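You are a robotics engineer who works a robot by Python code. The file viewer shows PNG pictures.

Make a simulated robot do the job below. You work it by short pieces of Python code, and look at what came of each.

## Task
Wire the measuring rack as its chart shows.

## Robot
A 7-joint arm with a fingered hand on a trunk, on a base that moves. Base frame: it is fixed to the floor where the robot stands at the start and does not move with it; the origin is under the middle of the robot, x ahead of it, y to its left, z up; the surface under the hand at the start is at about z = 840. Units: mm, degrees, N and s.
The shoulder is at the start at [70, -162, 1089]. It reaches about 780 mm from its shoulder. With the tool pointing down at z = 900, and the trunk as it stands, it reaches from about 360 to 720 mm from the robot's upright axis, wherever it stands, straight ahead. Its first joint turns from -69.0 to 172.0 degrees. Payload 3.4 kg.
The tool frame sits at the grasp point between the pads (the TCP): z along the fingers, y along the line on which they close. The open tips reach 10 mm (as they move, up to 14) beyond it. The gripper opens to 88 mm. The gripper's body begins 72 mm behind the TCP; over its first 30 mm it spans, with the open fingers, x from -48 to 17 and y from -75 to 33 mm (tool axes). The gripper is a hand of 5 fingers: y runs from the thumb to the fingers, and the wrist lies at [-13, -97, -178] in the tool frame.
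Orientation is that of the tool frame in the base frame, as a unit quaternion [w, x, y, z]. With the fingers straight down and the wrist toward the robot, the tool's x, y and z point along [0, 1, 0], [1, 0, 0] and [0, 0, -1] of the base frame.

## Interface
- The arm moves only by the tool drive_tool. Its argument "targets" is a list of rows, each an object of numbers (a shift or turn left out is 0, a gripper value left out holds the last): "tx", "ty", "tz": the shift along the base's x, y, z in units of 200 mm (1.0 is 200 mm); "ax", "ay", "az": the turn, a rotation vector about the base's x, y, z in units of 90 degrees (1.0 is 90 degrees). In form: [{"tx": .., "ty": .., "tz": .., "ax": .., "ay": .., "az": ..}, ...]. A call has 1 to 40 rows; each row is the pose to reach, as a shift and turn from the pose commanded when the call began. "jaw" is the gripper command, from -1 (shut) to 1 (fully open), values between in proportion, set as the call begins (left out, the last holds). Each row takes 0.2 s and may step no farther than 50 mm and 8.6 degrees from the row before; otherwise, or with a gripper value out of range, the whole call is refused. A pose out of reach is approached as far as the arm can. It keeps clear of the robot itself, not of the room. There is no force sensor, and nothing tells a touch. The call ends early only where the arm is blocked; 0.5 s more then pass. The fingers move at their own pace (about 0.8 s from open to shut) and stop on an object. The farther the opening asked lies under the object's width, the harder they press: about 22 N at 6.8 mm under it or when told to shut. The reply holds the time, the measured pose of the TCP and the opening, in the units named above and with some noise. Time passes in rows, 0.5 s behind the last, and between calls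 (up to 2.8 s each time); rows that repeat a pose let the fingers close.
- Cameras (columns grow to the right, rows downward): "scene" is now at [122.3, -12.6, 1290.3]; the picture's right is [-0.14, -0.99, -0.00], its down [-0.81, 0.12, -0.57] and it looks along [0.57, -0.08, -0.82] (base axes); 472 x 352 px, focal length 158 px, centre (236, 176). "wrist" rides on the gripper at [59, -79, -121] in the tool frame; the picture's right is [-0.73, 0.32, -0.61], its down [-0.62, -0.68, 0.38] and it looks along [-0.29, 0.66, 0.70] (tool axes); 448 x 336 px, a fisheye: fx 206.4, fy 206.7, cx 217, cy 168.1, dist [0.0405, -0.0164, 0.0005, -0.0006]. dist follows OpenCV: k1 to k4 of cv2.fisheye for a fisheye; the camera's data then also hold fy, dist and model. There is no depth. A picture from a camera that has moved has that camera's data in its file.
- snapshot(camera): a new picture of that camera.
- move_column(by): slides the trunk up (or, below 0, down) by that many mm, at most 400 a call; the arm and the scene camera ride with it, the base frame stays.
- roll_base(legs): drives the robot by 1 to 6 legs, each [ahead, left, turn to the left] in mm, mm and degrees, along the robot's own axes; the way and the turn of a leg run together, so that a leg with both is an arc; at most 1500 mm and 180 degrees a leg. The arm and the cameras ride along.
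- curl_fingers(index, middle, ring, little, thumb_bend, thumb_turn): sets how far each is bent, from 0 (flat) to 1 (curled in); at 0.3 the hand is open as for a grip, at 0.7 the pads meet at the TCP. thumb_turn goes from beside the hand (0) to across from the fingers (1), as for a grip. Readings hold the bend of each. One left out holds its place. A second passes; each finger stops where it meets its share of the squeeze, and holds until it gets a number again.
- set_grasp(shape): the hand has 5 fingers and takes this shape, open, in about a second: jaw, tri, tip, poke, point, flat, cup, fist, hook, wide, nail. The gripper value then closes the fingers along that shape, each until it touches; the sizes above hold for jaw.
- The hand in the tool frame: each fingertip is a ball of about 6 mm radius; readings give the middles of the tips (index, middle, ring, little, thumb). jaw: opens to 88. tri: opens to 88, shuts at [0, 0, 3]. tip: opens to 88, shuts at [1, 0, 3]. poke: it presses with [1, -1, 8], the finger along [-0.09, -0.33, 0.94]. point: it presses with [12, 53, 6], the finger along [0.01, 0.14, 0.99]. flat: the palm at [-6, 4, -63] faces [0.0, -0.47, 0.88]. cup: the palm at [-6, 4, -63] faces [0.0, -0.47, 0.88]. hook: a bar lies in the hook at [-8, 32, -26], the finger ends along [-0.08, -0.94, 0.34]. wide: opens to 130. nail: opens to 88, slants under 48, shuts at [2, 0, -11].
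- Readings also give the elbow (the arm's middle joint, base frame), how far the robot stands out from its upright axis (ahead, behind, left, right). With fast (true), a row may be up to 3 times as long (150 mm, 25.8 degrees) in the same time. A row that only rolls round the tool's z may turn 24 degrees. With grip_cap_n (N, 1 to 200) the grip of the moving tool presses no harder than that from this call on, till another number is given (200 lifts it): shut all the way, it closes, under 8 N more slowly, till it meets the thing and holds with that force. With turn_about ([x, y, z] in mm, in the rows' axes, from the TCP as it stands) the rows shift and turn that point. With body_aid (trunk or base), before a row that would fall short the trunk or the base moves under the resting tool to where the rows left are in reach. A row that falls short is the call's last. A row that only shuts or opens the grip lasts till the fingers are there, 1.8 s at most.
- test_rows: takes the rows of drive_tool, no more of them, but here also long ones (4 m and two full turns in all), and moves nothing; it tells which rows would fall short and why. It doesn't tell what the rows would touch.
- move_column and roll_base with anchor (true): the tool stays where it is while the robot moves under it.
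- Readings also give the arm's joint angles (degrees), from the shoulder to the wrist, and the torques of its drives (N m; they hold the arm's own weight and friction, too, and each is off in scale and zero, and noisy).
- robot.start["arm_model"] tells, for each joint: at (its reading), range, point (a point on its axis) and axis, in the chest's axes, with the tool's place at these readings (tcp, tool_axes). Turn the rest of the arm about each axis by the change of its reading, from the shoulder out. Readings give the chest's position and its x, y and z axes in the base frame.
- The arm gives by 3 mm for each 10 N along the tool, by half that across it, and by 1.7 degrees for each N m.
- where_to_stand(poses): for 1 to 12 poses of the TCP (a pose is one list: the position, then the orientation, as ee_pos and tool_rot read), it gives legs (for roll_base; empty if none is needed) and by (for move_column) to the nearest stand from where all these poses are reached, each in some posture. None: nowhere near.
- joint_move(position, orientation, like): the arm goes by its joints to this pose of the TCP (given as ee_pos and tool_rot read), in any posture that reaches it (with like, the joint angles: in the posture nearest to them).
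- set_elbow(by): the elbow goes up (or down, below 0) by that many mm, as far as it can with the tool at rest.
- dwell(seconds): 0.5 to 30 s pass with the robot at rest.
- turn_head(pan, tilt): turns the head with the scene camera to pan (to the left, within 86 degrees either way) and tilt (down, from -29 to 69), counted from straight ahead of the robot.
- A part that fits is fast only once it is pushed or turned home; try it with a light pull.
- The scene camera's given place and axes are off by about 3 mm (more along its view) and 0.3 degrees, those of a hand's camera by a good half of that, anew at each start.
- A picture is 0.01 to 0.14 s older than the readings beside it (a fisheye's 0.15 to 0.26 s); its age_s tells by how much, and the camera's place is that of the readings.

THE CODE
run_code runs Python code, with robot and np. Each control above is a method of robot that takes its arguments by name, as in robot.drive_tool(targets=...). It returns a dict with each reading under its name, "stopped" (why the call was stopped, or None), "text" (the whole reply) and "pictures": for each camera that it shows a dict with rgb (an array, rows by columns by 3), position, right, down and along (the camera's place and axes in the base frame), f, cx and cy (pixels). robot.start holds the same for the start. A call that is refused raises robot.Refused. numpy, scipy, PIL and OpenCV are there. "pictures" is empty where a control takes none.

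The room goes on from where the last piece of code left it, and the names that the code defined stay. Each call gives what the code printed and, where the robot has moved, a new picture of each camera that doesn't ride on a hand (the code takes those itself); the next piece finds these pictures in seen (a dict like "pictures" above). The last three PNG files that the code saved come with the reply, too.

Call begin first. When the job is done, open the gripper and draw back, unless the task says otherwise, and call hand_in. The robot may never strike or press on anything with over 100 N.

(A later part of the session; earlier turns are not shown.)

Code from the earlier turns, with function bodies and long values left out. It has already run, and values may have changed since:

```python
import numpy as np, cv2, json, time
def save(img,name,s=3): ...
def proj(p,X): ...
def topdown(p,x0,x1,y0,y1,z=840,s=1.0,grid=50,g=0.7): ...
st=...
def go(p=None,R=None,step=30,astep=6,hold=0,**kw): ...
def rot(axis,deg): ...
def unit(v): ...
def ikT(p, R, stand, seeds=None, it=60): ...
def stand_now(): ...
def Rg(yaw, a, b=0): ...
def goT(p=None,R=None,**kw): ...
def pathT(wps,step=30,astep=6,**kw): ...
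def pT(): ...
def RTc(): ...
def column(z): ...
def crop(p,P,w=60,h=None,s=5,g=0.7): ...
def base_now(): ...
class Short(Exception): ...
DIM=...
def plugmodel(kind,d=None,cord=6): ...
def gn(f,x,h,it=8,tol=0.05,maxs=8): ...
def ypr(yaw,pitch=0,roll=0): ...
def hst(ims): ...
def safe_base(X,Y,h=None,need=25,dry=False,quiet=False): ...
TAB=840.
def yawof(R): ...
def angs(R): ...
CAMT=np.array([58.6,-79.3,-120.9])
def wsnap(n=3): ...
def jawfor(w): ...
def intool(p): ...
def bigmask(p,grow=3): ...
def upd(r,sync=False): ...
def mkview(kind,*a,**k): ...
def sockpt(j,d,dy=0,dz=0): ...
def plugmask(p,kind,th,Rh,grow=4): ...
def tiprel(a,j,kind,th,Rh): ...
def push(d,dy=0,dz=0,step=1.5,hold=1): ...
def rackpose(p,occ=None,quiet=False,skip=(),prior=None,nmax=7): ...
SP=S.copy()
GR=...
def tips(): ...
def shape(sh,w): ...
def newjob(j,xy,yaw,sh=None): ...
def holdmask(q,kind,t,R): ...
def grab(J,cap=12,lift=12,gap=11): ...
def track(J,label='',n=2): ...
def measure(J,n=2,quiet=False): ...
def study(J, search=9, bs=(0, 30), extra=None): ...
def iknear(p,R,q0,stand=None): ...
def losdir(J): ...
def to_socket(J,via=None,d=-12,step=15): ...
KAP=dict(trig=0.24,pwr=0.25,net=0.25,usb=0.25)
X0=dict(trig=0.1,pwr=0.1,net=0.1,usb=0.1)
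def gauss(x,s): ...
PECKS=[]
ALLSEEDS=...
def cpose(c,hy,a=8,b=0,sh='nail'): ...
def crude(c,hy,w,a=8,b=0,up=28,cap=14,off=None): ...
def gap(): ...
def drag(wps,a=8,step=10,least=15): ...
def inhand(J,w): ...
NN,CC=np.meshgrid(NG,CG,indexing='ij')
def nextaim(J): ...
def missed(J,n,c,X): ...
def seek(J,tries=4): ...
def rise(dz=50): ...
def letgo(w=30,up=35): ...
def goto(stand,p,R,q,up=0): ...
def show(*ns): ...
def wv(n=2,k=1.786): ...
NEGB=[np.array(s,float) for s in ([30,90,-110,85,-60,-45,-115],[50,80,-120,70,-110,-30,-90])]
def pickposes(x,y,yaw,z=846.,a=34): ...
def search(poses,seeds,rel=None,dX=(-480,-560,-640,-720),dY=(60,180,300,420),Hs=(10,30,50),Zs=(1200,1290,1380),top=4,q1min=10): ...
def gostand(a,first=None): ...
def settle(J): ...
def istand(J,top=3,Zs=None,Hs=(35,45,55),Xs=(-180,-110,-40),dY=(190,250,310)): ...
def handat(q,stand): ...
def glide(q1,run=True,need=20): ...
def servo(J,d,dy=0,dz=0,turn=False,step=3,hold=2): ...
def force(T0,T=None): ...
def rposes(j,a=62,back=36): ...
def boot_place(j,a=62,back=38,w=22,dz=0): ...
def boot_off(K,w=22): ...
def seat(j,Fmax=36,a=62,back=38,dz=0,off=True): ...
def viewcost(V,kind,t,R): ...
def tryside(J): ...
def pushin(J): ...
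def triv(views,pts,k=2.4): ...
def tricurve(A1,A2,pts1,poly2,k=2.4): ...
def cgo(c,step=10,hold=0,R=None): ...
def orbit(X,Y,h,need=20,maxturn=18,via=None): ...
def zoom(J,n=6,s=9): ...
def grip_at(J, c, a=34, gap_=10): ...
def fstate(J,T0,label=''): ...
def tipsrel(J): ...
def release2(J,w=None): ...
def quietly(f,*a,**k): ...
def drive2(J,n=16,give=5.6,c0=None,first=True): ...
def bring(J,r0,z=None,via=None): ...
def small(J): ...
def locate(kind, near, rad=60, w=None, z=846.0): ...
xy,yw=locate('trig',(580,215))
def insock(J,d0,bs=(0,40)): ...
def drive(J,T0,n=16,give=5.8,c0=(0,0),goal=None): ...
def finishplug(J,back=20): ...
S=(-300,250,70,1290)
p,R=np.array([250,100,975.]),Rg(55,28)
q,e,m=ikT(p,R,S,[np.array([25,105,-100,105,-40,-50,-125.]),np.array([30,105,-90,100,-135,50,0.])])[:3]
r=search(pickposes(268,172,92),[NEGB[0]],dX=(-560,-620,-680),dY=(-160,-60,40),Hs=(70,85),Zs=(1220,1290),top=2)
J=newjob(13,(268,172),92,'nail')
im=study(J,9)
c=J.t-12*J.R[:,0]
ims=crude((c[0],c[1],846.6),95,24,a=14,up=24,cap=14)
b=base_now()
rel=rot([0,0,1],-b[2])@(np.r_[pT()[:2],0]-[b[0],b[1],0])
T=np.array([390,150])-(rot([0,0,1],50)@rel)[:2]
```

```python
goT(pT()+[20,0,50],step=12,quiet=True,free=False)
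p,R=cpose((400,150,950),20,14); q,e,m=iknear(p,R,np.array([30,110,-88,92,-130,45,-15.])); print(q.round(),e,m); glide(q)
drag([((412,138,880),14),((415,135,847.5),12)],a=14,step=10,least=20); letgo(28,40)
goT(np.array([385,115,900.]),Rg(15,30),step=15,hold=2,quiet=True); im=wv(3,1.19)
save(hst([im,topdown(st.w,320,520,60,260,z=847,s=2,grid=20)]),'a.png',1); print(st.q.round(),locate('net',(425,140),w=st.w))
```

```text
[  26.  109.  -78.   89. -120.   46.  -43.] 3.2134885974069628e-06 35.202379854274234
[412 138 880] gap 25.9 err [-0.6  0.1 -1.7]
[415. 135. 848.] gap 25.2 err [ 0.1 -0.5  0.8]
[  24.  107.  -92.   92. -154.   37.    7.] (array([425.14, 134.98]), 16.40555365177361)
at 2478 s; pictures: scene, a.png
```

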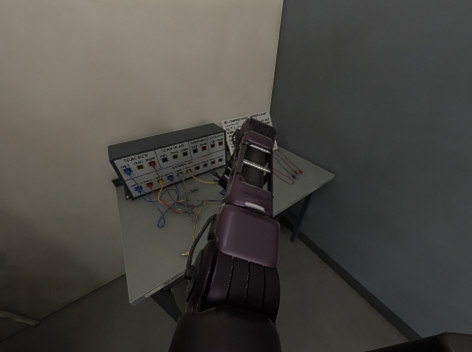

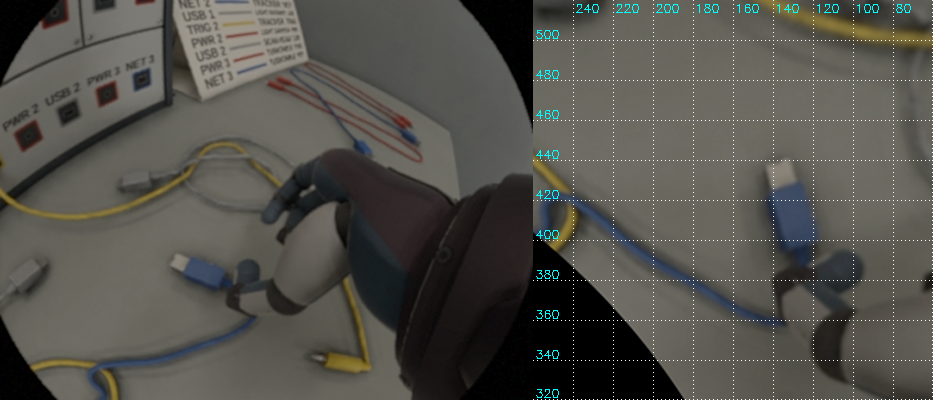

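```python
J=newjob(13,(425,135),16,'nail'); J.hy=None
im=study(J,8); settle(J); J.back=20; ims=grab(J,cap=12,lift=12)
goT(pT()+[10,40,70],step=10,hold=1,quiet=True,free=False); track(J,'up')
r=istand(J,Xs=(-185,),dY=(220,),Hs=(50,),Zs=(1310,),top=1)
goT(pT()+[30,50,50],step=10,quiet=True,free=False)
bring(J,r[0],z=1000); im1=wv(2,1.07); to_socket(J,d=-14); print(st.q.round()); save(hst([im1,small(J)]),'a.png',1)
```

```text
views [424.5 136.1 849. ] [16.6  0.9 -7.6] pinch z 848.7
fit net [426.  135.3 846.5] [16.5  0.   0. ] rms 2.3
off [-1.2 -1.5 -0.3] shut ix [2.7, 10.0, -8.9] th [2.7, -16.5, -11.2] d 26.6 w 8.1
fit net [425.8 133.6 846.5] [15.6  0.   0. ] rms 4.7
pinch in plug [-18.9   1.2   0.4] in-hand a 34.1
lift trk [-0.1 -0.3 -2.4] dp [-0.3  1.2  1.3  0.6 -2.2] rms 5 ix [1.1, 8.9, -9.2] th [2.7, -16.5, -11.2] d 25.5 w 7.6
up trk [ 0.1  0.1 -6.4] dp [-0.1  0.7  1.3  4.1 -2. ] rms 5 ix [3.2, 8.5, -9.6] th [1.8, -15.2, -11.0] d 23.8 w 8.7
5.4 37 (-185, 554, 50, 1310) [  47   92  -85   83 -136   67   -7] [  58   67  -85   27 -125   53  -40]
carry trk [-0.   0.  -6.8] dp [-0.2  0.8  1.3  4.9 -1.3] rms 6 ix [3.2, 8.5, -9.6] th [0.7, -15.4, -10.9] d 24.1 w 8.7
posture trk [ 0.7  0.4 -4.7] dp [ 0.4  0.6  1.5  3.3 -0.9] rms 6 ix [3.6, 9.0, -8.8] th [2.7, -15.6, -11.3] d 24.7 w 8.8
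[  54.   94.  -93.   88. -136.   69.   -4.] [506. 335. 998.]
  tip [-15.    0.6  -1. ] ang [ 1. -1. -1.] trk [ 0.3  0.1 -6.5] dp [ 0.1  0.7  1.3  4.3 -1.8] off [-0.3 -0.5 -0.2] n 5
[  57.   80.  -88.   55. -130.   60.  -25.]
at 2504 s; pictures: scene, a.png
```

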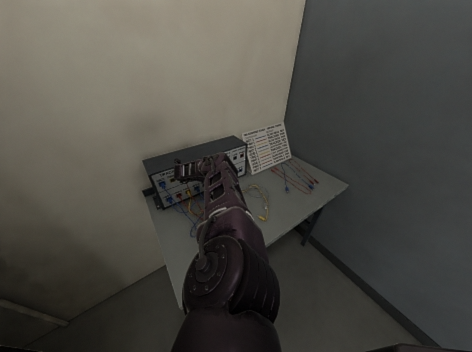

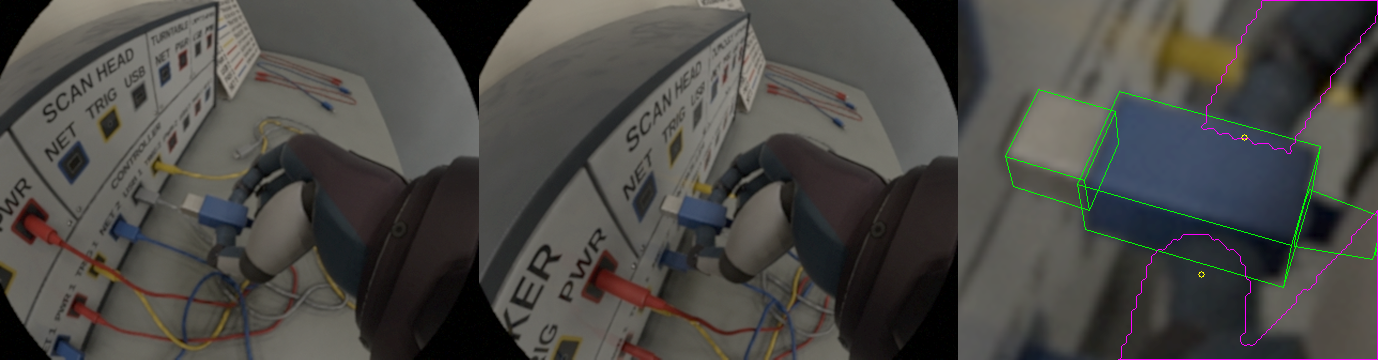

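```python
goT(pT()+[-45,0,0],step=10,quiet=True,free=False); b=base_now(); safe_base(b[0]+40,b[1]+15,b[2],quiet=True,need=20); to_socket(J,d=-12)
servo(J,-7,turn=True); measure(J); ok=seek(J,4); ims=[small(J)]
if ok: ims.append(drive2(J)); ims.append(release2(J))
print(st.q.round()); save(hst(ims),'a.png',0.9)
```

```text
tip [-13.8  -0.6  -0.1] ang [-0. -0.  0.] trk [ 0.3  0.1 -6.5] dp [ 0.1  0.7  1.3  4.3 -1.9] off [-0.9 -0.5 -0.4] n 4
  tip [-6.3 -0.1  0.5] ang [-0.  0.  0.] trk [ 0.3  0.1 -6.2] dp [ 0.1  0.7  1.3  4.1 -1.7] off [-0.3  0.1 -0.4] n 4
peck 0.3 0.0 miss steps 7 X [-0.9, -0.8, -0.8, -0.8, -1.0] n,c 0.0 -0.2 ang [-0.  2.  1.] dp [-1.2  0.4  1.1  4.2 -0.3]
peck -1.8 0.0 miss steps 12 X [-0.2, 1.4, 1.7, 1.6, 1.5] n,c -1.5 -0.3 ang [ 3. -3. -3.] dp [-3.3  1.  -0.8  4.2 -1.9]
peck 1.8 0.0 miss steps 5 X [-1.0, -0.6, 0.7, 0.9, 0.8] n,c 1.5 -0.5 ang [ 2. -1. -2.] dp [-3.6  0.9 -0.5  7.  -1. ]
peck 2.8 0.1 miss steps 18 X [-0.9, -1.1, -1.1, -1.3, -1.5] n,c 2.4 0.4 ang [ 8. -4. -7.] dp [-5.4  1.3  0.4 12.9 -4.6]
grip has shifted [-5.   1.3  0.5 12.6 -4.3]
[  53.   84.  -87.   60. -128.   61.  -24.]
at 2546 s; pictures: scene, a.png
```

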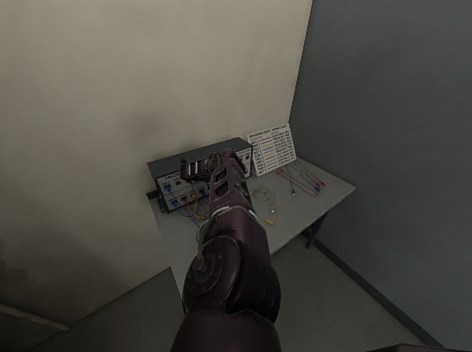

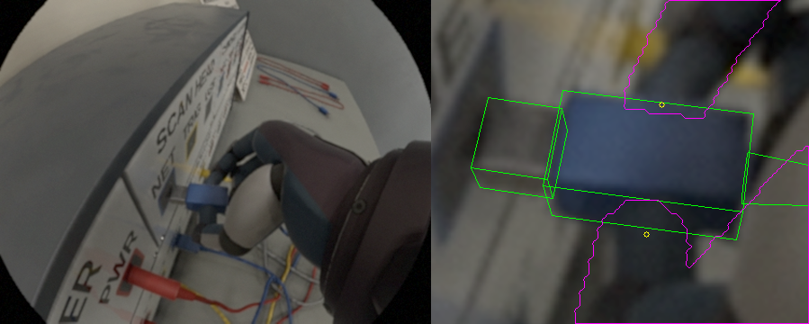

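```python
open('lib74.py','w').write('''
def peck(J,n=0.,c=0.,deep=2.4):
    v=losdir(J); u=np.array([v[1],-v[0]]); aim=-v*n+u*c; Xc=J.Xc if J.Xc is not None else X0[J.kind]+KAP[J.kind]*n; rnd=J.kind in('trig','pwr')
    for k in range(4):
        big=np.abs(J.ang[:2 if rnd else 3]).max()>3.5 and k<2
        if not big and np.linalg.norm(J.rel[1:]-aim)<1.3 and Xc-5.5<J.rel[0]<Xc-2.2: break
        servo(J,Xc-(5.5 if big else 4.0),*aim,hold=1,turn=big,step=4); measure(J,n=1,quiet=True)
    tr=[float(J.rel[0])]; lag=0; ok=False; best=J.rel[0]; cmd=0; x0=J.rel[0]; wig=[-v*0.8,v*1.6,-v*0.8+u*0.7,-u*1.4]; d0=J.dp[0]; at=J.rel[1:].copy(); mouth=False
    for k in range(22):
        r0=J.rel.copy(); e=aim-r0[1:]; en=np.hypot(e@v*0.7,e@u); g=Xc-r0[0]
        if g>2.8: s=1.4
        elif g>-0.3 and lag<0.4: s=0.7 if en<0.5 else (0.4 if g>1.3 or k>9 else 0.15)
        else: s=0.8
        cor=np.clip(e*0.65,-1.2,1.2) if g>-0.3 and lag<0.4 else np.zeros(2)
        push(s,*cor,step=2.5,hold=1); measure(J,n=2,quiet=True); tr.append(round(float(J.rel[0]),1)); cmd+=s
        if lag<0.4: at=J.rel[1:].copy()
        lag=max(0,lag+s-(J.rel[0]-r0[0])-0.1) if (cmd>1.6 and J.rel[0]>-2.6) else 0
        if J.rel[0]>max(Xc,0)+deep: ok=True; break
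        if lag>1.1:
            top=np.mean(tr[-2:])
            if top>(J.Xc+0.9 if J.Xc is not None else 1.5) and wig and abs(J.dp[0]-d0)<2.5: mouth=True; push(-0.2,*wig.pop(0),step=1,hold=1); measure(J,n=1,quiet=True); lag=0.6
            else: break
    nn=-float(at@v); cc=float(at@u); top=float(np.mean(tr[-2:]))
    print('peck %.1f %.1f'%(n,c),'IN' if ok else 'mouth' if mouth else 'miss','X',np.round(tr[-6:],1).tolist(),'n,c %.1f %.1f'%(nn,cc),'ang',J.ang.round(0),'dp',J.dp.round(1))
    PECKS.append((J.j,len(J.log)-1,ok,nn,cc,top))
    if not ok:
        if mouth: J.post=J.post*(gauss(np.hypot(NN-nn,CC-cc),1.1)+0.08); missed(J,nn,cc,None)
        else: missed(J,nn,cc,top); J.Xc=top if J.Xc is None else (min(top,J.Xc+0.6)+J.Xc)/2
        push(-lag-4.0-(1.5 if mouth else 0),step=3,hold=1); measure(J,n=1,quiet=True)
    return ok
def seek(J,tries=4,n0=None):
    if J.post is None:
        J.nm=0; J.Xc=None
        if n0 is not None: J.post=(gauss(NN-n0,1.3)+0.15*gauss(NN-n0,4))*(gauss(CC,0.4)+0.1*gauss(CC,1.))
    for k in range(tries):
        if peck(J,*nextaim(J)): return True
        if abs(J.dp[2])>(2.6 if J.kind in('trig','pwr') else 4) or abs(J.dp[0])>4 or abs(J.dp[3])>11: print('grip has shifted',J.dp.round(1)); return False
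    return False
def laydown(J,xy,yaw,via=()):
    t=np.array([xy[0],xy[1],TAB+DIM[J.kind][2]/2+0.6]); R=ypr(yaw)@J.Rh0.T; p=t-R@J.th0
    pathT([(np.array(v,float),R) for v in via]+[(p+[0,0,12],R)],step=14,astep=5,quiet=True); o=rackpose(wsnap(2),quiet=True)['off']; goT(p-[0,0,o[2]],R,step=5,hold=2,quiet=True,free=False)
    go(hold=4,jaw=jawfor(DIM[J.kind][1]+11),quiet=True,free=False); goT(p+ypr(yaw)@[-26,-6,36],step=10,hold=2,quiet=True,free=False)
''')
exec(open('lib74.py').read())
goT(pT()+[-70,-25,-15],step=12,quiet=True,free=False); quietly(column,1250)
laydown(J,(490,185),5,via=[(490,220,920)]); im=wv(3,1.19); xy,yw=locate('net',(480,185),w=st.w); print(xy,yw,st.q.round()); save(hst([im,topdown(st.w,400,600,90,290,z=847,s=2,grid=20)]),'a.png',1)
```

```text
Traceback (most recent call last):
  File "code374", line 46, in <module>
    laydown(J,(490,185),5,via=[(490,220,920)]); im=wv(3,1.19); xy,yw=locate('net',(480,185),w=st.w); print(xy,yw,st.q.round()); save(hst([im,topdown(st.w,400,600,90,290,z=847,s=2,grid=20)]),'a.png',1)
                                                                     ~~~~~~^^^^^^^^^^^^^^^^^^^^^^^^
Short: plug not found
at 2558 s; pictures: scene
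```

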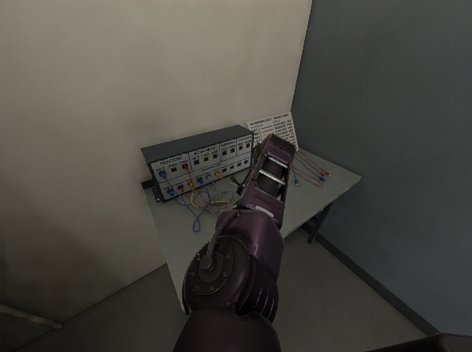

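```python
save(hst([wv(3,1.4),topdown(st.w,400,600,90,290,z=847,s=2.3,grid=20)]),'a.png',1); print(st.q.round(),pT())
```

```text
[  63.  109. -132.   87. -165.   38.   16.] [449.44 173.47 873.66]
at 2558 s; pictures: a.png
```

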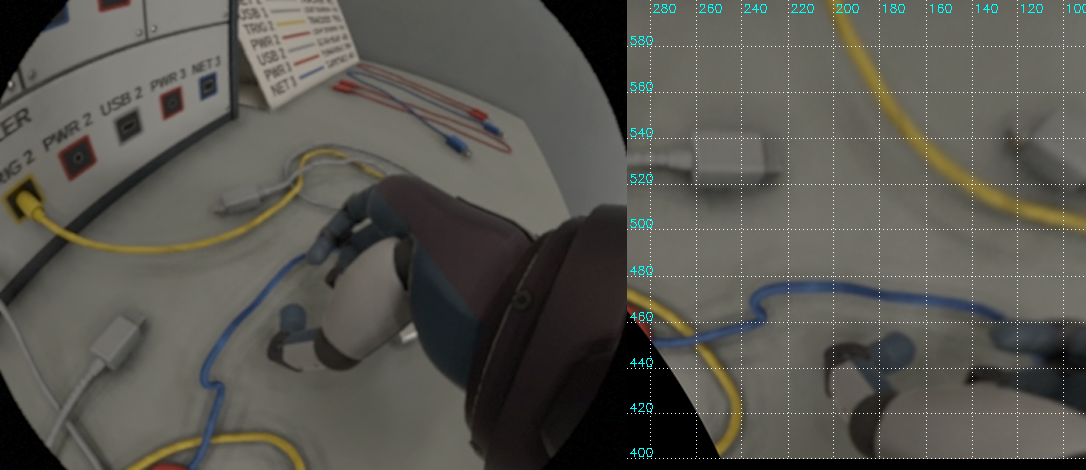

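```python
open('lib75.py','w').write('''
QI=np.array([28,108,-85,92,-132,48,-12.])
def view(p,R,S=None,seed=None):
    # empty hand to a look-out pose, in the insertion family unless another seed is given
    if pT()[2]<945: rise(950-pT()[2])
    S=stand_now() if S is None else np.array(S,float); q,e,m=iknear(p,R,QI if seed is None else seed,S)
    if e>1.5 or m<4: q,e,m=ikT(p,R,S,[QI if seed is None else seed])[:3]
    if e>1.5: raise Short('no ik')
    if np.abs(S-stand_now()).max()>8: quietly(goto,S,p,R,q)
    else: glide(q)
''')
exec(open('lib75.py').read())
view(np.array([330,110,960.]),Rg(15,25),S=(-280,480,45,1250)); im=wv(3,1.4)
save(hst([im,topdown(st.w,260,560,0,300,z=847,s=1.55,grid=20)]),'a.png',1)
```

```text
at 2566 s; pictures: scene, a.png
```

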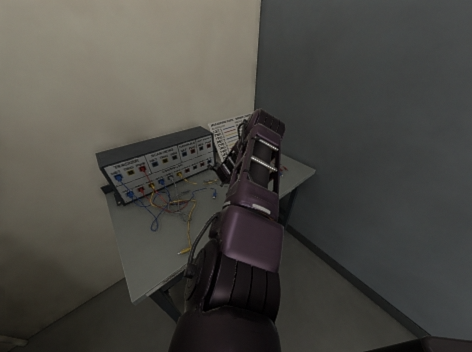

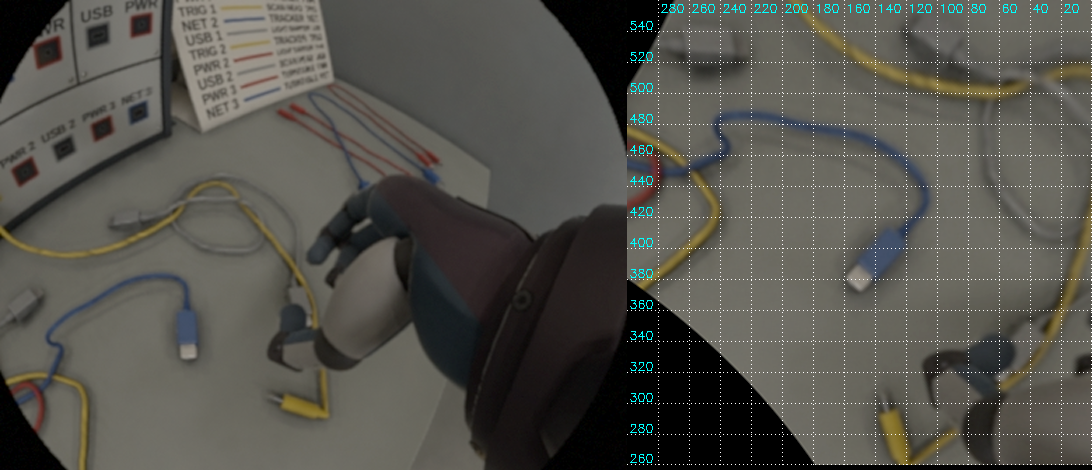

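```python
xy,yw=locate('net',(392,140),w=st.w); print(xy,yw)
P_=pickposes(*xy,yw); r=search(P_[1:]+[P_[0]],[NEGB[0],np.array([10,90,-100,80,-110,-50,-130.])],dX=(-440,-520,-600),dY=(-380,-260,-140),Hs=(75,95,115),Zs=(1200,1290),top=3)
gostand(r[0]); shape('nail',28)
J=newjob(13,xy,yw,'nail'); J.hy=None
im=study(J,9); settle(J); print(J.t,angs(J.R)); save(im,'a.png',1)
```

```text
[387.25 144.24] 136.9302482674607
23.9 42 (-24, -253, 115, 1290) [   0   90 -102   86  -65  -57 -120] [ -10   94  -85   73 -120  -36  -58]
25.3 42 (-24, -253, 115, 1200) [   2  106 -103  101  -69  -56 -120] [ -15  110  -86   86 -117  -42  -59]
23.7 42 (-24, -253, 115, 1200) [  12  107 -110  101  -71  -52 -121] [ -12  110  -87   86 -119  -41  -58]
stand [ -31. -259.  114. 1290.] tcp [422. 105. 950.] q [   4.  105. -106.  100.  -69.  -56. -120.]
views [384.5 148.7 847. ] [136.3  -0.3  -6.4] pinch z 847.1
fit net [384.2 149.4 846.5] [136.3   0.    0. ] rms 2.6
[384.24 149.43 846.5 ] [136.25   0.     0.  ]
at 2584 s; pictures: scene, a.png
```

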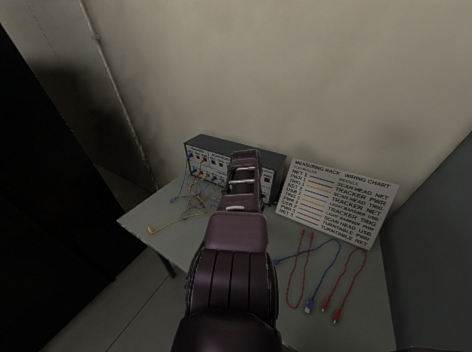

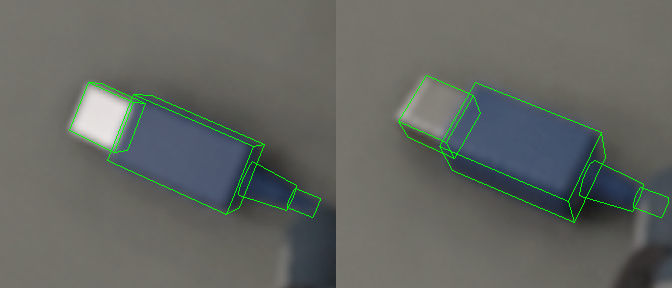

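```python
J.back=20; ims=grab(J,cap=200,lift=12)
goT(pT()+[10,20,70],step=10,hold=1,quiet=True,free=False); track(J,'up')
r=istand(J,Xs=(-150,),dY=(235,),Hs=(50,),Zs=(1310,),top=1)
quietly(column,1340); print(pT().round(),handat(st.q,(-150,570,50,1340)).round())
bring(J,r[0],z=960); im1=wv(2,1.07); to_socket(J,d=-14); print(st.q.round()); save(hst([im1,small(J)]),'a.png',1)
```

```text
off [-1.3  2.2 -0.9] shut ix [2.9, 9.3, -9.6] th [2.3, -14.9, -10.5] d 24.2 w 9.6
fit net [387.3 150.5 846.5] [135.7   0.    0. ] rms 4.3
pinch in plug [-19.5   1.2  -0. ] in-hand a 33.6
lift trk [ 0.2  0.1 -2. ] dp [ 0.1  0.6  1.2  1.4 -0.4] rms 5 ix [2.9, 9.3, -9.6] th [2.3, -14.9, -10.5] d 24.2 w 9.0
up trk [ 0.5  0.2 -2. ] dp [ 0.3  0.6  1.3  1.4 -0.4] rms 5 ix [2.9, 9.3, -9.6] th [2.3, -14.9, -10.5] d 24.2 w 9.0
13.9 34 (-150, 569, 50, 1310) [  40   97  -83   92 -137   67   -3] [  47   79  -76   52 -132   60  -31]
[410. 160. 966.] [417. 352. 967.]
carry trk [ 0.1 -0.2 -2.4] dp [ 0.   0.4  0.2  1.6 -0.7] rms 5 ix [3.0, 10.4, -9.9] th [2.3, -14.9, -10.5] d 25.3 w 8.7
posture trk [-0.  -0.3 -4.7] dp [-0.   0.1 -0.4  4.1  0.2] rms 6 ix [3.0, 10.4, -9.9] th [0.5, -13.9, -11.3] d 24.5 w 8.4
[  35.  100.  -81.   98. -139.   67.    2.] [ 502.  333. 1007.]
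  tip [-14.    0.   -1.9] ang [ 0. -1. -0.] trk [-0.1 -0.3 -5.3] dp [-0.   0.1 -0.4  4.4 -0.1] off [ 0.2  0.2 -1.6] n 4
[  40.   85.  -72.   65. -132.   64.  -22.]
at 2610 s; pictures: scene, a.png
```

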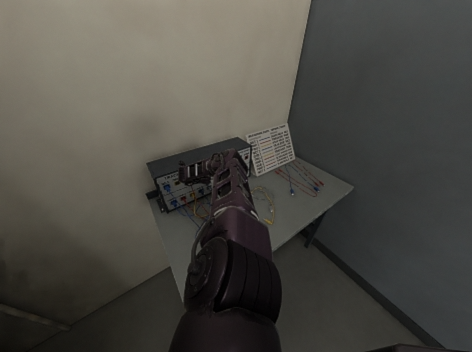

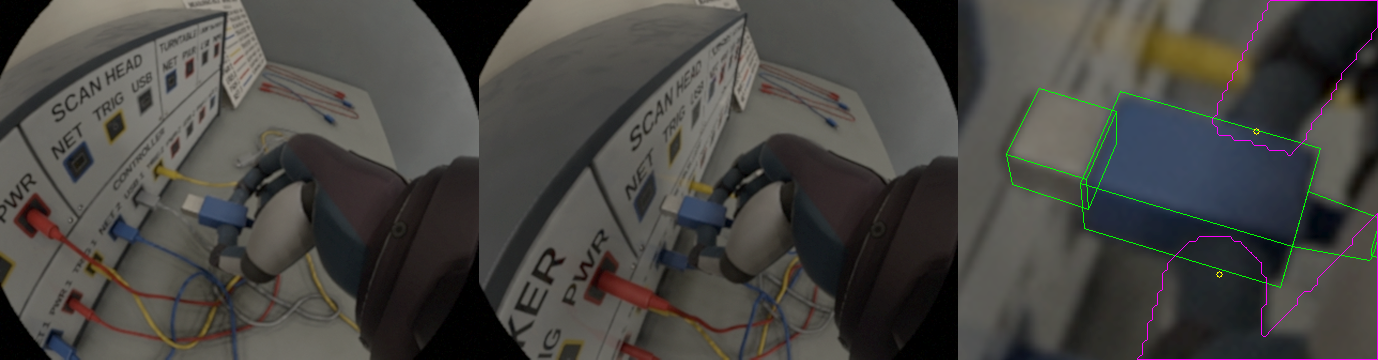

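```python
servo(J,-7,turn=True); measure(J); ok=seek(J,4,n0=0.); ims=[small(J)]
if ok: ims.append(drive2(J)); ims.append(release2(J))
print(st.q.round()); save(hst(ims),'a.png',0.9)
```

```text
tip [-6.   0.1  0.2] ang [0. 0. 0.] trk [-0.1 -0.3 -5.3] dp [-0.1  0.1 -0.4  4.4 -0.1] off [ 0.3  0.  -1.5] n 4
peck -0.0 0.0 miss X [-1.6, -0.8, -0.6, -0.5, -0.7, -0.5] n,c 0.2 -0.3 ang [-1.  1.  1.] dp [ 0.   0.  -0.3  3.3  1. ]
peck -1.4 0.0 miss X [-3.2, -1.8, -1.4, -1.0, -1.0, -0.9] n,c -1.2 0.3 ang [ 1.  1. -0.] dp [-0.5  0.2 -0.5  5.2  0.1]
peck -2.5 0.0 miss X [-4.8, -3.8, -2.5, -1.2, -1.2, -1.3] n,c -2.7 -0.0 ang [-1. -0.  1.] dp [-0.3 -0.1 -0.6  3.5 -0.5]
peck -4.1 0.0 miss X [-5.7, -5.5, -2.6, -2.6, -1.7, -1.7] n,c -4.0 -0.6 ang [-1. -0.  1.] dp [-0.4 -0.1 -0.6  3.5 -0.6]
[  41.   85.  -71.   64. -132.   64.  -23.]
at 2631 s; pictures: scene, a.png
```

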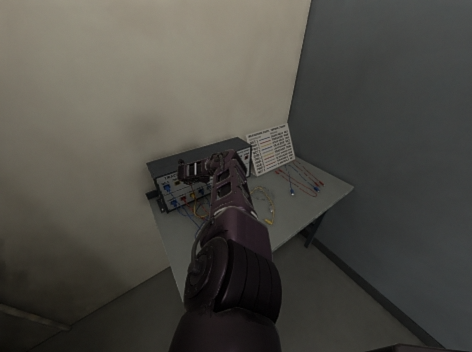

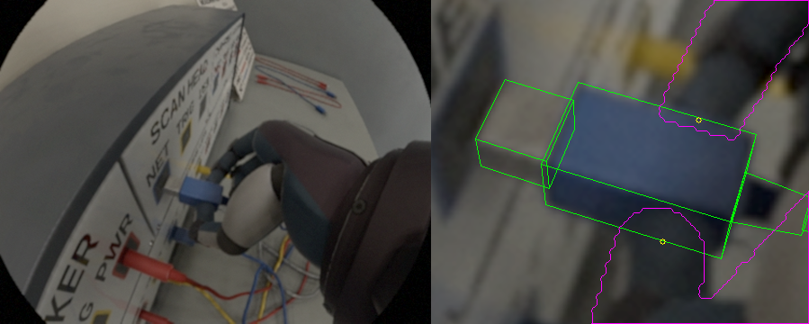

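```python
for p in PECKS[-4:]:
    for i in (p[1]-2,p[1]-1,p[1]):
        a,th,Rh,pp,RR,x2,rel,dp=J.log[i]; print(i,'cmd tip',(RK.T@(pp+RR@(th+Rh@[12,0,0])-SP[13])).round(1),'rel',rel.round(1),'off',a['off'].round(1),[o[0] if not isinstance(o,dict) else o.get('j') for o in a['ob']])
def rawcrop(a,P,w=60,h=50,s=7): return crop(a,P,w,h,s)
ims=[rawcrop(J.log[p[1]][0],sockpt(13,-6)) for p in PECKS[-4:]]
k=[p for p in PECKS if p[0]==10][-1]
save(hst(ims),'a.png',0.9)
```

```text
7 cmd tip [-0.2 -0.3  1.1] rel [-0.5 -0.3  0. ] off [-0.7 -0.3 -1.3] [14, 15, 16, 13]
8 cmd tip [ 0.2 -0.3  1.3] rel [-0.7 -0.4  0. ] off [-1.2 -0.4 -1.5] [14, 15, 13]
9 cmd tip [ 1.  -0.5  1.5] rel [-0.5 -0.5  0.3] off [-1.8 -0.3 -1.6] [14, 15, 13]
16 cmd tip [-0.1 -0.1  2. ] rel [-1.   0.8  0.9] off [-1.3  0.4 -1.3] [14, 15, 16, 13]
17 cmd tip [0.3 0.4 1.9] rel [-1.   0.8  0.9] off [-1.8  0.1 -1.3] [14, 15, 13]
18 cmd tip [0.8 0.8 2. ] rel [-0.9  0.8  1.3] off [-2.2 -0.2 -1. ] [14, 15, 13]
24 cmd tip [-0.9  0.5  3.3] rel [-1.2  1.4  2.4] off [-0.9  0.5 -1.2] [14, 15, 16, 13]
25 cmd tip [-0.2  0.4  3.2] rel [-1.2  1.3  2.4] off [-1.4  0.6 -1.1] [14, 15, 16, 13]
26 cmd tip [0.5 0.1 3.5] rel [-1.3  1.2  2.2] off [-2.2  0.7 -1.4] [14, 15]
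31 cmd tip [-2.4  0.9  4.7] rel [-2.6  1.5  3.8] off [-0.6  0.3 -1.2] [14, 15, 16, 13]
32 cmd tip [-1.7  0.9  4.7] rel [-1.7  2.   3.7] off [-0.6  0.6 -1.3] [14, 15, 16, 13]
33 cmd tip [-1.1  0.6  5.1] rel [-1.7  2.   3.7] off [-1.1  0.8 -1.5] [14, 15, 16, 13]
at 2631 s; pictures: a.png
```

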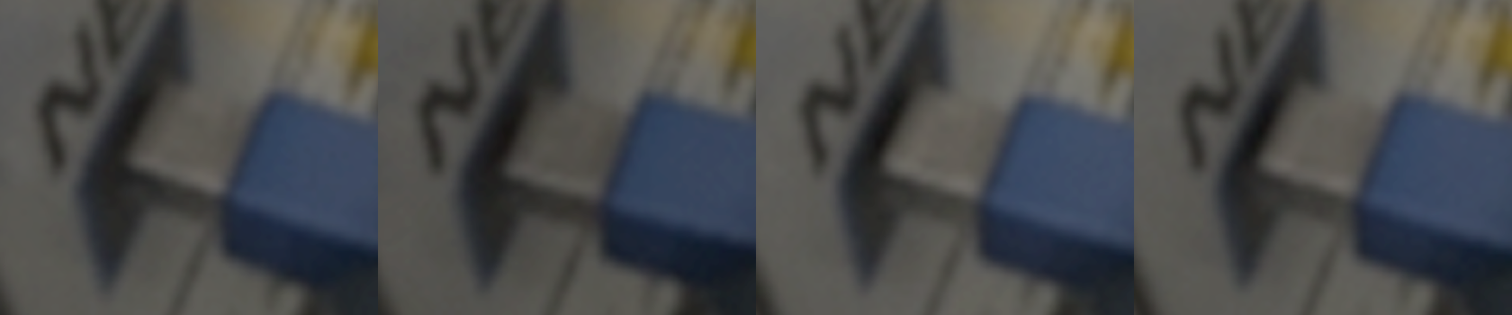

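```python
show('sockmodel')
def faceview(J,n=8,s=12):
    I=wsnap(n); inhand(J,I); a=rackpose(I,bigmask(I)|plugmask(I,J.kind,J.th,J.Rh,3),quiet=True,prior=J.off,nmax=6,skip=(J.j,)); P=sockpt(J.j,-4); im=crop(a,P,46,46,s).copy(); c=proj(a,np.array([P]))[0]
    w_,h_=DIM[J.kind][4]/2+.3,DIM[J.kind][5]/2+.3; U=proj(a,np.array([sockpt(J.j,0,y,z) for y,z in((w_,h_),(-w_,h_),(-w_,-h_),(w_,-h_))]))
    for u in ((U-c+23)*s).round().astype(int): cv2.circle(im,tuple(int(x) for x in u),2,(0,255,0),-1)
    print(tiprel(a,J.j,J.kind,J.th,J.Rh)[0].round(1),a['off'].round(1)); return im
servo(J,-9,0,0); ims=[faceview(J)]; measure(J,quiet=True); servo(J,-2,0,0); measure(J,quiet=True); push(0.6-J.rel[0],*(-J.rel[1:]),step=0.7,hold=2); ims.append(faceview(J)); push(-5,step=2); measure(J,quiet=True)
save(hst(ims),'a.png',1)
```

```text
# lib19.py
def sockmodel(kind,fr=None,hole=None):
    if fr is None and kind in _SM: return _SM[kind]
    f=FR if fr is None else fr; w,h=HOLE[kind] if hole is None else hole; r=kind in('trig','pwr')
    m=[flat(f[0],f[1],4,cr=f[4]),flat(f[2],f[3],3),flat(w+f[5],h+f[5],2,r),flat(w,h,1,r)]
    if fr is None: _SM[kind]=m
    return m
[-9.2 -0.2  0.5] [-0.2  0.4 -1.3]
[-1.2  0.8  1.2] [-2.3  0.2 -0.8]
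at 2636 s; pictures: scene, a.png
```

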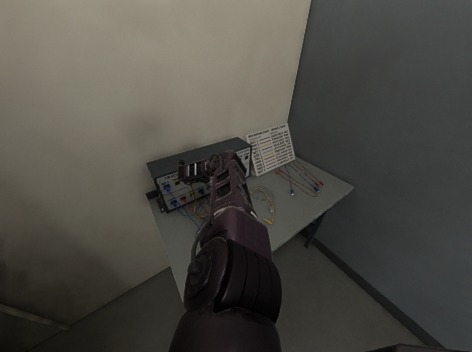

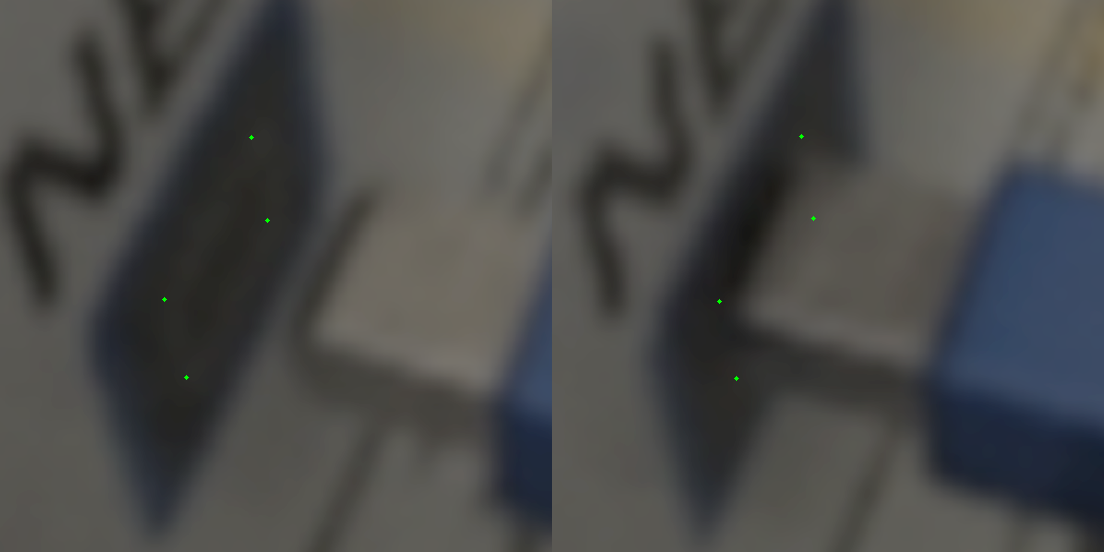

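```python
def fitroll(J,w,t0=None,R0=None):
    q=intool(w); parts=plugmodel(J.kind); t0=J.th if t0 is None else t0; R0=J.Rh if R0 is None else R0; v=unit(CAMT-t0); e1=unit(R0[:,0]-v*(v@R0[:,0])); e2=np.cross(v,e1)
    def P(x):
        R=rot(v,x[2]+1e-9)@R0@rot([1,0,0],x[3]+1e-9); return t0+e1*x[0]+e2*x[1],R
    x=np.zeros(4)
    for k in range(3):
        t,R=P(x); vw=mkview(J.kind,q,parts,t,R,margin=4,occ=holdmask(q,J.kind,t,R),sig=1.05,wl=1.0)
        if k: vw.reweight(parts,t,R,k=10)
        x,r_,H=gn(lambda x:vw.res(parts,*P(x)).ravel(),x,[.3,.3,1.,1.5],it=8)
    return x,P(x)
x0,_=fitroll(J,J.w0,J.th0,J.Rh0); w=wsnap(8); inhand(J,w); x1,(t1,R1)=fitroll(J,w); print(x0.round(1),x1.round(1))
save(hst([crop(intool(J.w0),J.th0+J.Rh0@[-8,0,0],76,56,8),crop(intool(w),J.th+J.Rh@[-8,0,0],76,56,8)]),'a.png',1)
```

```text
[ 0.1  0.   0.3 -1.2] [-0.1  0.2  0.9  1.7]
at 2636 s; pictures: a.png
```

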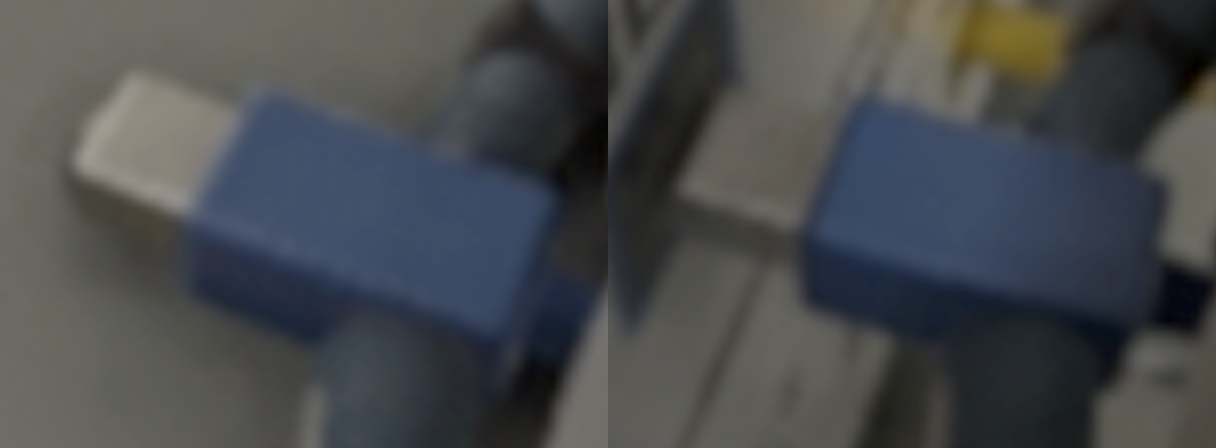

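```python
X0['net']=-1.1; X0['usb']=-1.1
J.Rh0=J.Rh0@rot([1,0,0],2.5); measure(J); servo(J,-6.5,turn=True); measure(J)
J.post=None; ok=seek(J,3,n0=1.3); ims=[small(J)]
if ok: ims.append(drive2(J)); ims.append(release2(J))
print(st.q.round()); save(hst(ims),'a.png',0.9)
```

```text
tip [-3.5  0.9  0.2] ang [-0. -0.  3.] trk [-0.2 -0.4 -5.4] dp [-0.2  0.1 -0.4  4.  -0.9] off [ 0.   0.7 -1.4] n 4
  tip [-7.5  0.5 -0.1] ang [ 0. -1. -0.] trk [-0.4 -0.4 -6. ] dp [-0.3  0.1 -0.5  4.3 -1.2] off [-0.   1.3 -1.2] n 4
peck 1.3 0.0 IN X [0.4, 0.7, 1.3, 1.7, 2.3, 2.4] n,c 1.9 0.4 ang [ 1. -0. -1.] dp [-0.3  0.3 -0.2  5.5 -1. ]
depth/give(y,z) 4.7/1.0(-0.2,0.8) 5.4/2.4(-1.0,0.2) 7.0/2.0(-0.6,0.8) 7.2/3.7(-0.6,0.5) 7.8/4.4(-1.1,0.1) 13.3/3.0(-0.4,0.4) 14.9/3.4(-0.1,0.5) 15.3/4.2(0.5,0.2) 15.7/4.8(-0.2,0.1) 14.8/5.3(-0.6,0.5) 14.7/5.7(-0.3,0.6) ix [3.1, 11.6, -10.4] th [-3.0, -12.5, -14.0] d 25.1 w 9.5
SH NET depth,across,turn [ 0.3  -0.3  -1.29] n 3 off [-1.2 -0.4 -2.3]
[  38.   98.  -73.   85. -135.   67.  -14.]
at 2659 s; pictures: scene, a.png
```

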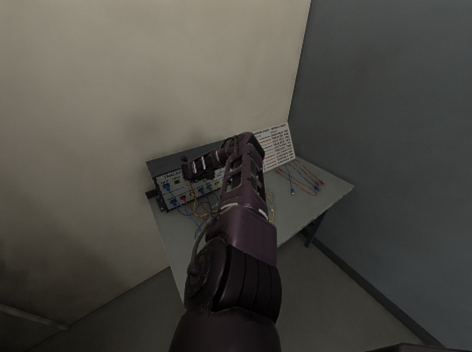

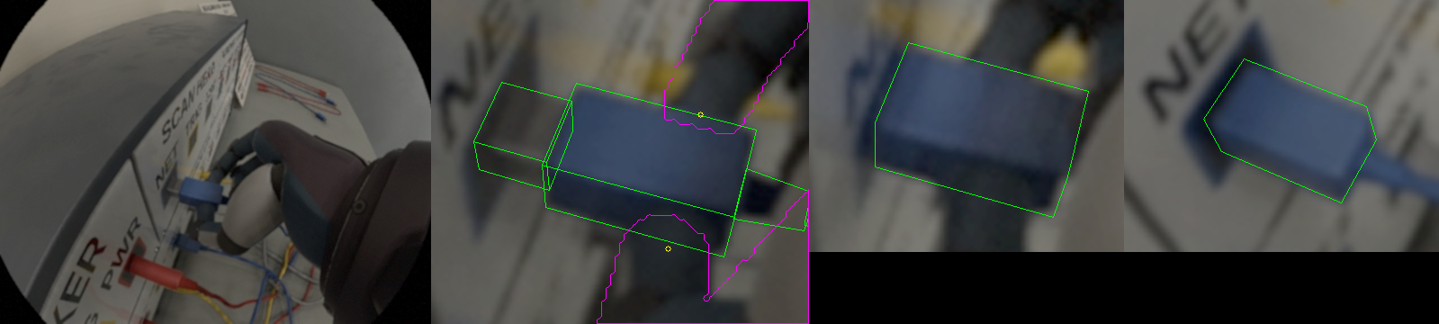

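```python
GR['tip'].update(a=34,zc=848.2,back=17)
goT(pT()+[-70,0,10],step=15,quiet=True)
r=search(pickposes(298,134,15),[ALLSEEDS[0]],dX=(-650,-710),dY=(80,170,260),Hs=(50,65),Zs=(1200,),top=1)
gostand(r[0]); shape('tip',26); goT(np.array([255,115,885.]),Rg(15,32),step=18,hold=3,quiet=True)
xy,yw=locate('trig',(285,130)); print(xy,yw)
J=newjob(11,xy,yw,'tip'); J.hy=None; im=study(J,8); settle(J); print(J.t,angs(J.R)); save(hst([wv(2,0.86),im]),'a.png',1)
```

```text
16.5 42 (-442, 199, 65, 1200) [  38  106  -93   85 -104   25  -22] [  27  102  -71   91 -134   63   -7]
stand [-434.  203.   65. 1200.] tcp [265. 124. 951.] q [ 43. 116. -86.  91. -97.  36. -33.]
[297.81 133.75] 16.005214844481685
views [295.4 132.5 845.2] [18.   1.9  0. ] pinch z 844.5
fit trig [294.8 132.8 846.2] [17.1  0.   0. ] rms 3.3
[294.81 132.77 846.25] [17.06  0.    0.  ]
at 2676 s; pictures: scene, a.png
```

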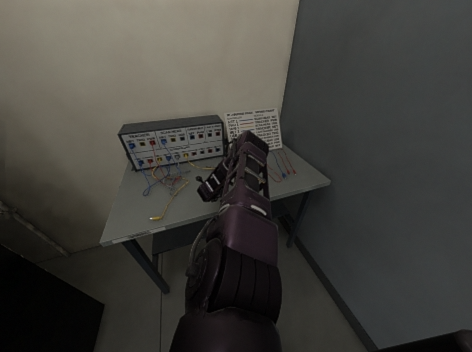

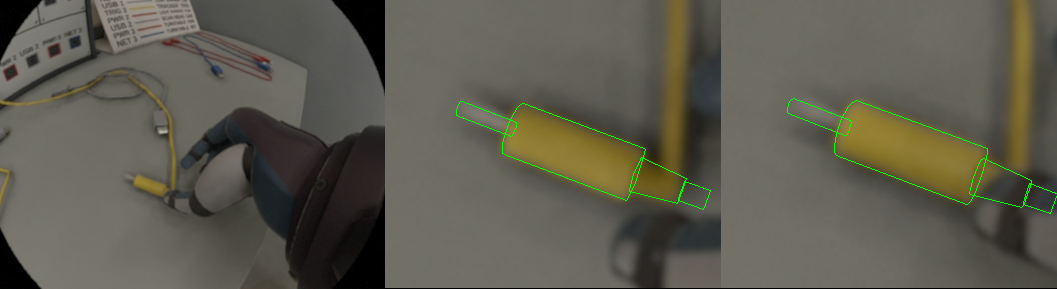

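```python
J.back=17; J.zc=847.2; ims=grab(J,cap=12,lift=12)
goT(pT()+[0,30,40],step=10,hold=1,quiet=True,free=False); ims.append(track(J,'up'))
r=istand(J,Xs=(-160,),dY=(235,),Hs=(50,),Zs=(1310,),top=1)
b=base_now(); rel=rot([0,0,1],-b[2])@(np.r_[pT()[:2],0]-[b[0],b[1],0]); T=np.array([300,400])-(rot([0,0,1],50)@rel)[:2]; print(T)
orbit(T[0],T[1],50); ims.append(track(J,'left')); print(pT()); save(hst(ims),'a.png',0.8); save(wv(2,1.3),'b.png',1)
```

```text
off [-1.1 -0.4 -1.1] shut ix [1.7, 8.8, 2.8] th [0.7, -9.5, 1.7] d 18.4 w 9.4
fit trig [295.4 132.8 846.2] [19.3  0.   0. ] rms 2.3
pinch in plug [-17.3   0.3   2.5] in-hand a 34.0
lift trk [-0.7 -0.2 -0.9] dp [-0.8  0.6  0.7  1.2  0.9] rms 3 ix [1.7, 8.8, 2.8] th [0.0, -10.4, 1.7] d 19.3 w 9.2
up trk [-0.4 -0.1  2.3] dp [-0.5  0.5  0.7 -0.9  1.7] rms 5 ix [1.7, 8.8, 2.8] th [0.8, -10.3, 1.6] d 19.2 w 8.6
11.0 37 (-160, 685, 50, 1310) [  41   97  -80   91 -135   70   -9] [  51   78  -75   48 -132   63  -37]
[-377.44  634.04]
left trk [-0.4 -0.1  3.2] dp [-0.5  0.5  0.7 -1.4  2.2] rms 5 ix [1.7, 8.8, 2.8] th [0.8, -10.3, 1.6] d 19.2 w 8.7
[301.52 395.94 902.  ]
at 2688 s; pictures: scene, a.png, b.png
```

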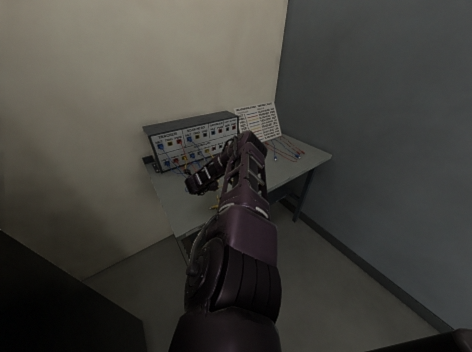

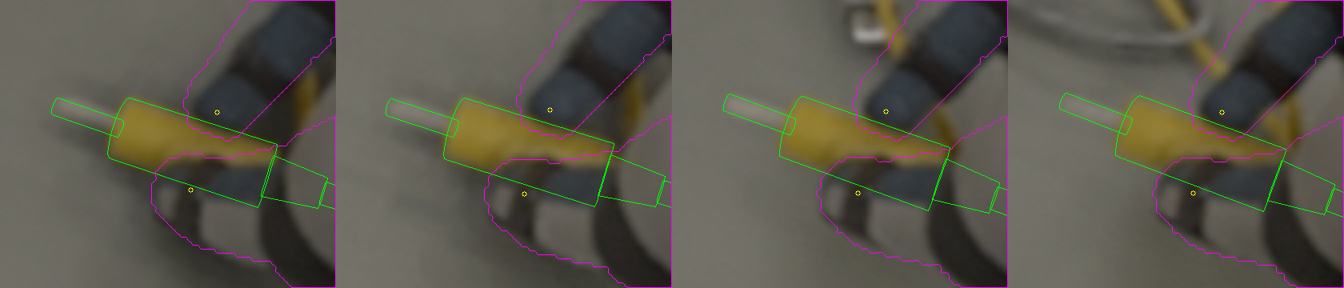

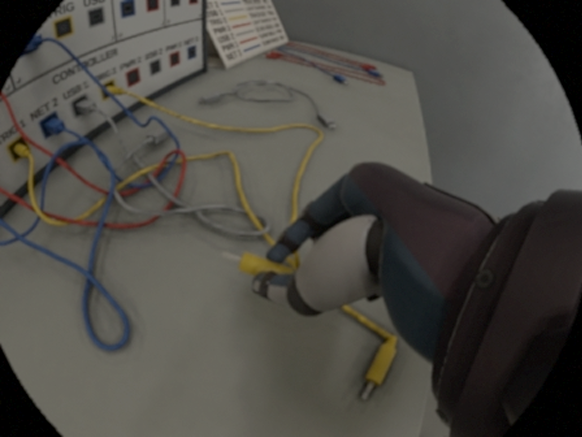

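```python
upd(robot.move_column(by=125),True); track(J,'up')
orbit(-145,690,50); track(J,'near'); print(pT(),st.q.round())
to_socket(J,d=-14); print(st.q.round()); servo(J,-7,turn=True); measure(J); im0=small(J)
ok=seek(J,3,n0=0.6); print(ok,tips()); save(hst([im0,small(J)]),'a.png',0.9)
```

```text
up trk [-0.2 -0.2  5. ] dp [-0.1 -0.2 -0.7 -3.1  2. ] rms 5 ix [-0.6, 10.1, 5.1] th [1.1, -9.1, 1.7] d 19.6 w 5.0
near trk [-1.  -1.2  3.5] dp [-0.8  0.4 -1.4 -2.4  1. ] rms 8 ix [-0.6, 10.1, 5.1] th [0.1, -9.9, 3.5] d 20.1 w 3.9
[ 531.62  455.99 1026.6 ] [  37.   98.  -80.   94. -139.   66.   -4.]
  tip [-12.9  -1.5   0.6] ang [-2.  3.  4.] trk [-0.1 -1.3  7.1] dp [ 0.1  0.4 -1.6 -3.8  3.6] off [-0.5 -0.1 -0.7] n 2
[  40.   89.  -75.   72. -134.   63.  -20.]
  tip [-6.8  1.  -0.7] ang [ 2. -2.  2.] trk [-0.8 -1.4  2.7] dp [-0.5  0.4 -1.6 -1.4  1.5] off [ 0.1 -0.1 -0.4] n 2
Traceback (most recent call last):
  File "code386", line 4, in <module>
    ok=seek(J,3,n0=0.6); print(ok,tips()); save(hst([im0,small(J)]),'a.png',0.9)
Short: plug lost? ix [0.6, 5.7, 4.2] th [0.4, -5.7, 3.2] d 11.4 w 0.0
at 2704 s; pictures: scene
```

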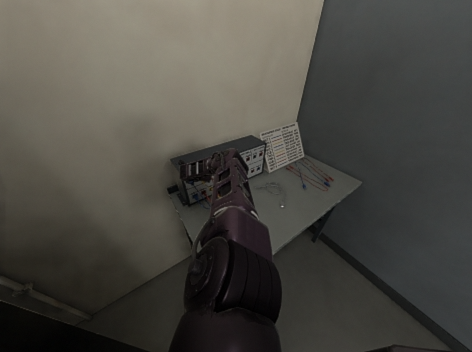

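```python
print([(l[6].round(1).tolist(),l[7].round(1).tolist()) for l in J.log[-4:]]); save(hst([wv(3,1.5),im0]),'a.png',0.9)
```

```text
[([1.7, -0.2, 0.0], [-0.7, 0.5, -1.7, -1.9, 1.9]), ([2.3, -0.1, -0.2], [-0.9, 0.5, -1.9, -1.2, 1.3]), ([2.6, 0.7, 1.5], [-1.6, 1.1, -0.7, -0.5, 2.2]), ([1.2, 3.1, -3.2], [-3.3, 0.5, -1.2, 5.3, -4.9])]
at 2704 s; pictures: a.png
```

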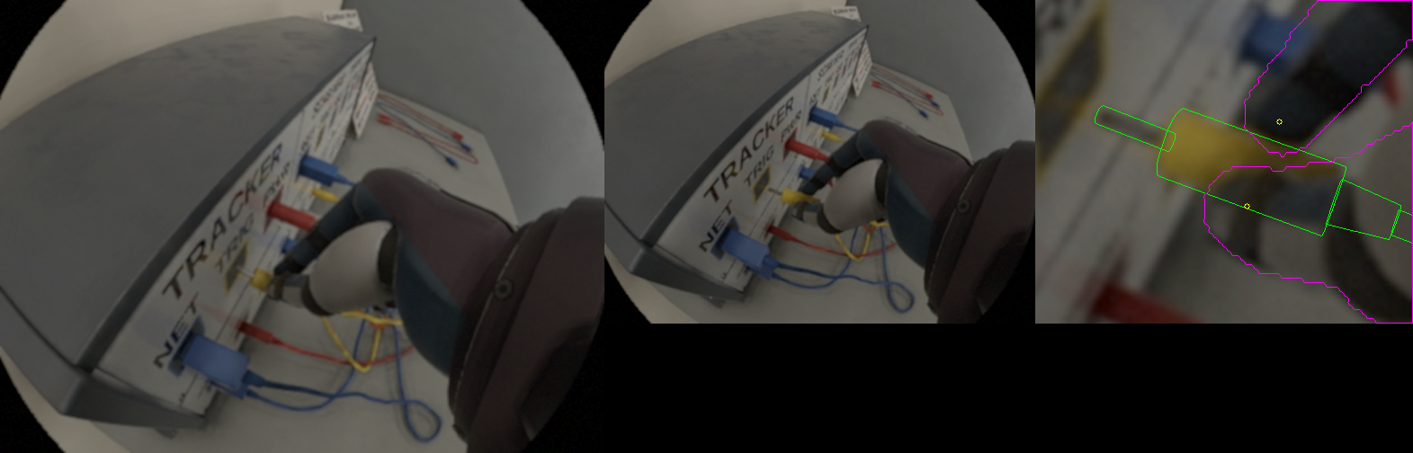

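```python
def liftoff(J):
    if gap()>14: go(hold=3,jaw=jawfor(20),quiet=True,free=False)
    goT(pT()+[-1,0,8],step=2,quiet=True,free=False); goT(pT()+[-25,0,28],step=8,quiet=True,free=False); shape('nail',23); J.sh='nail'
liftoff(J); im=insock(J,-10.5,bs=(0,35)); save(im,'a.png',1); print(st.q.round())
```

```text
in socket [-10.6  -0.4  -4.2] [5.3 3.1 0. ]
[  34.   98.  -74.   86. -134.   65.  -11.]
at 2715 s; pictures: scene, a.png
```

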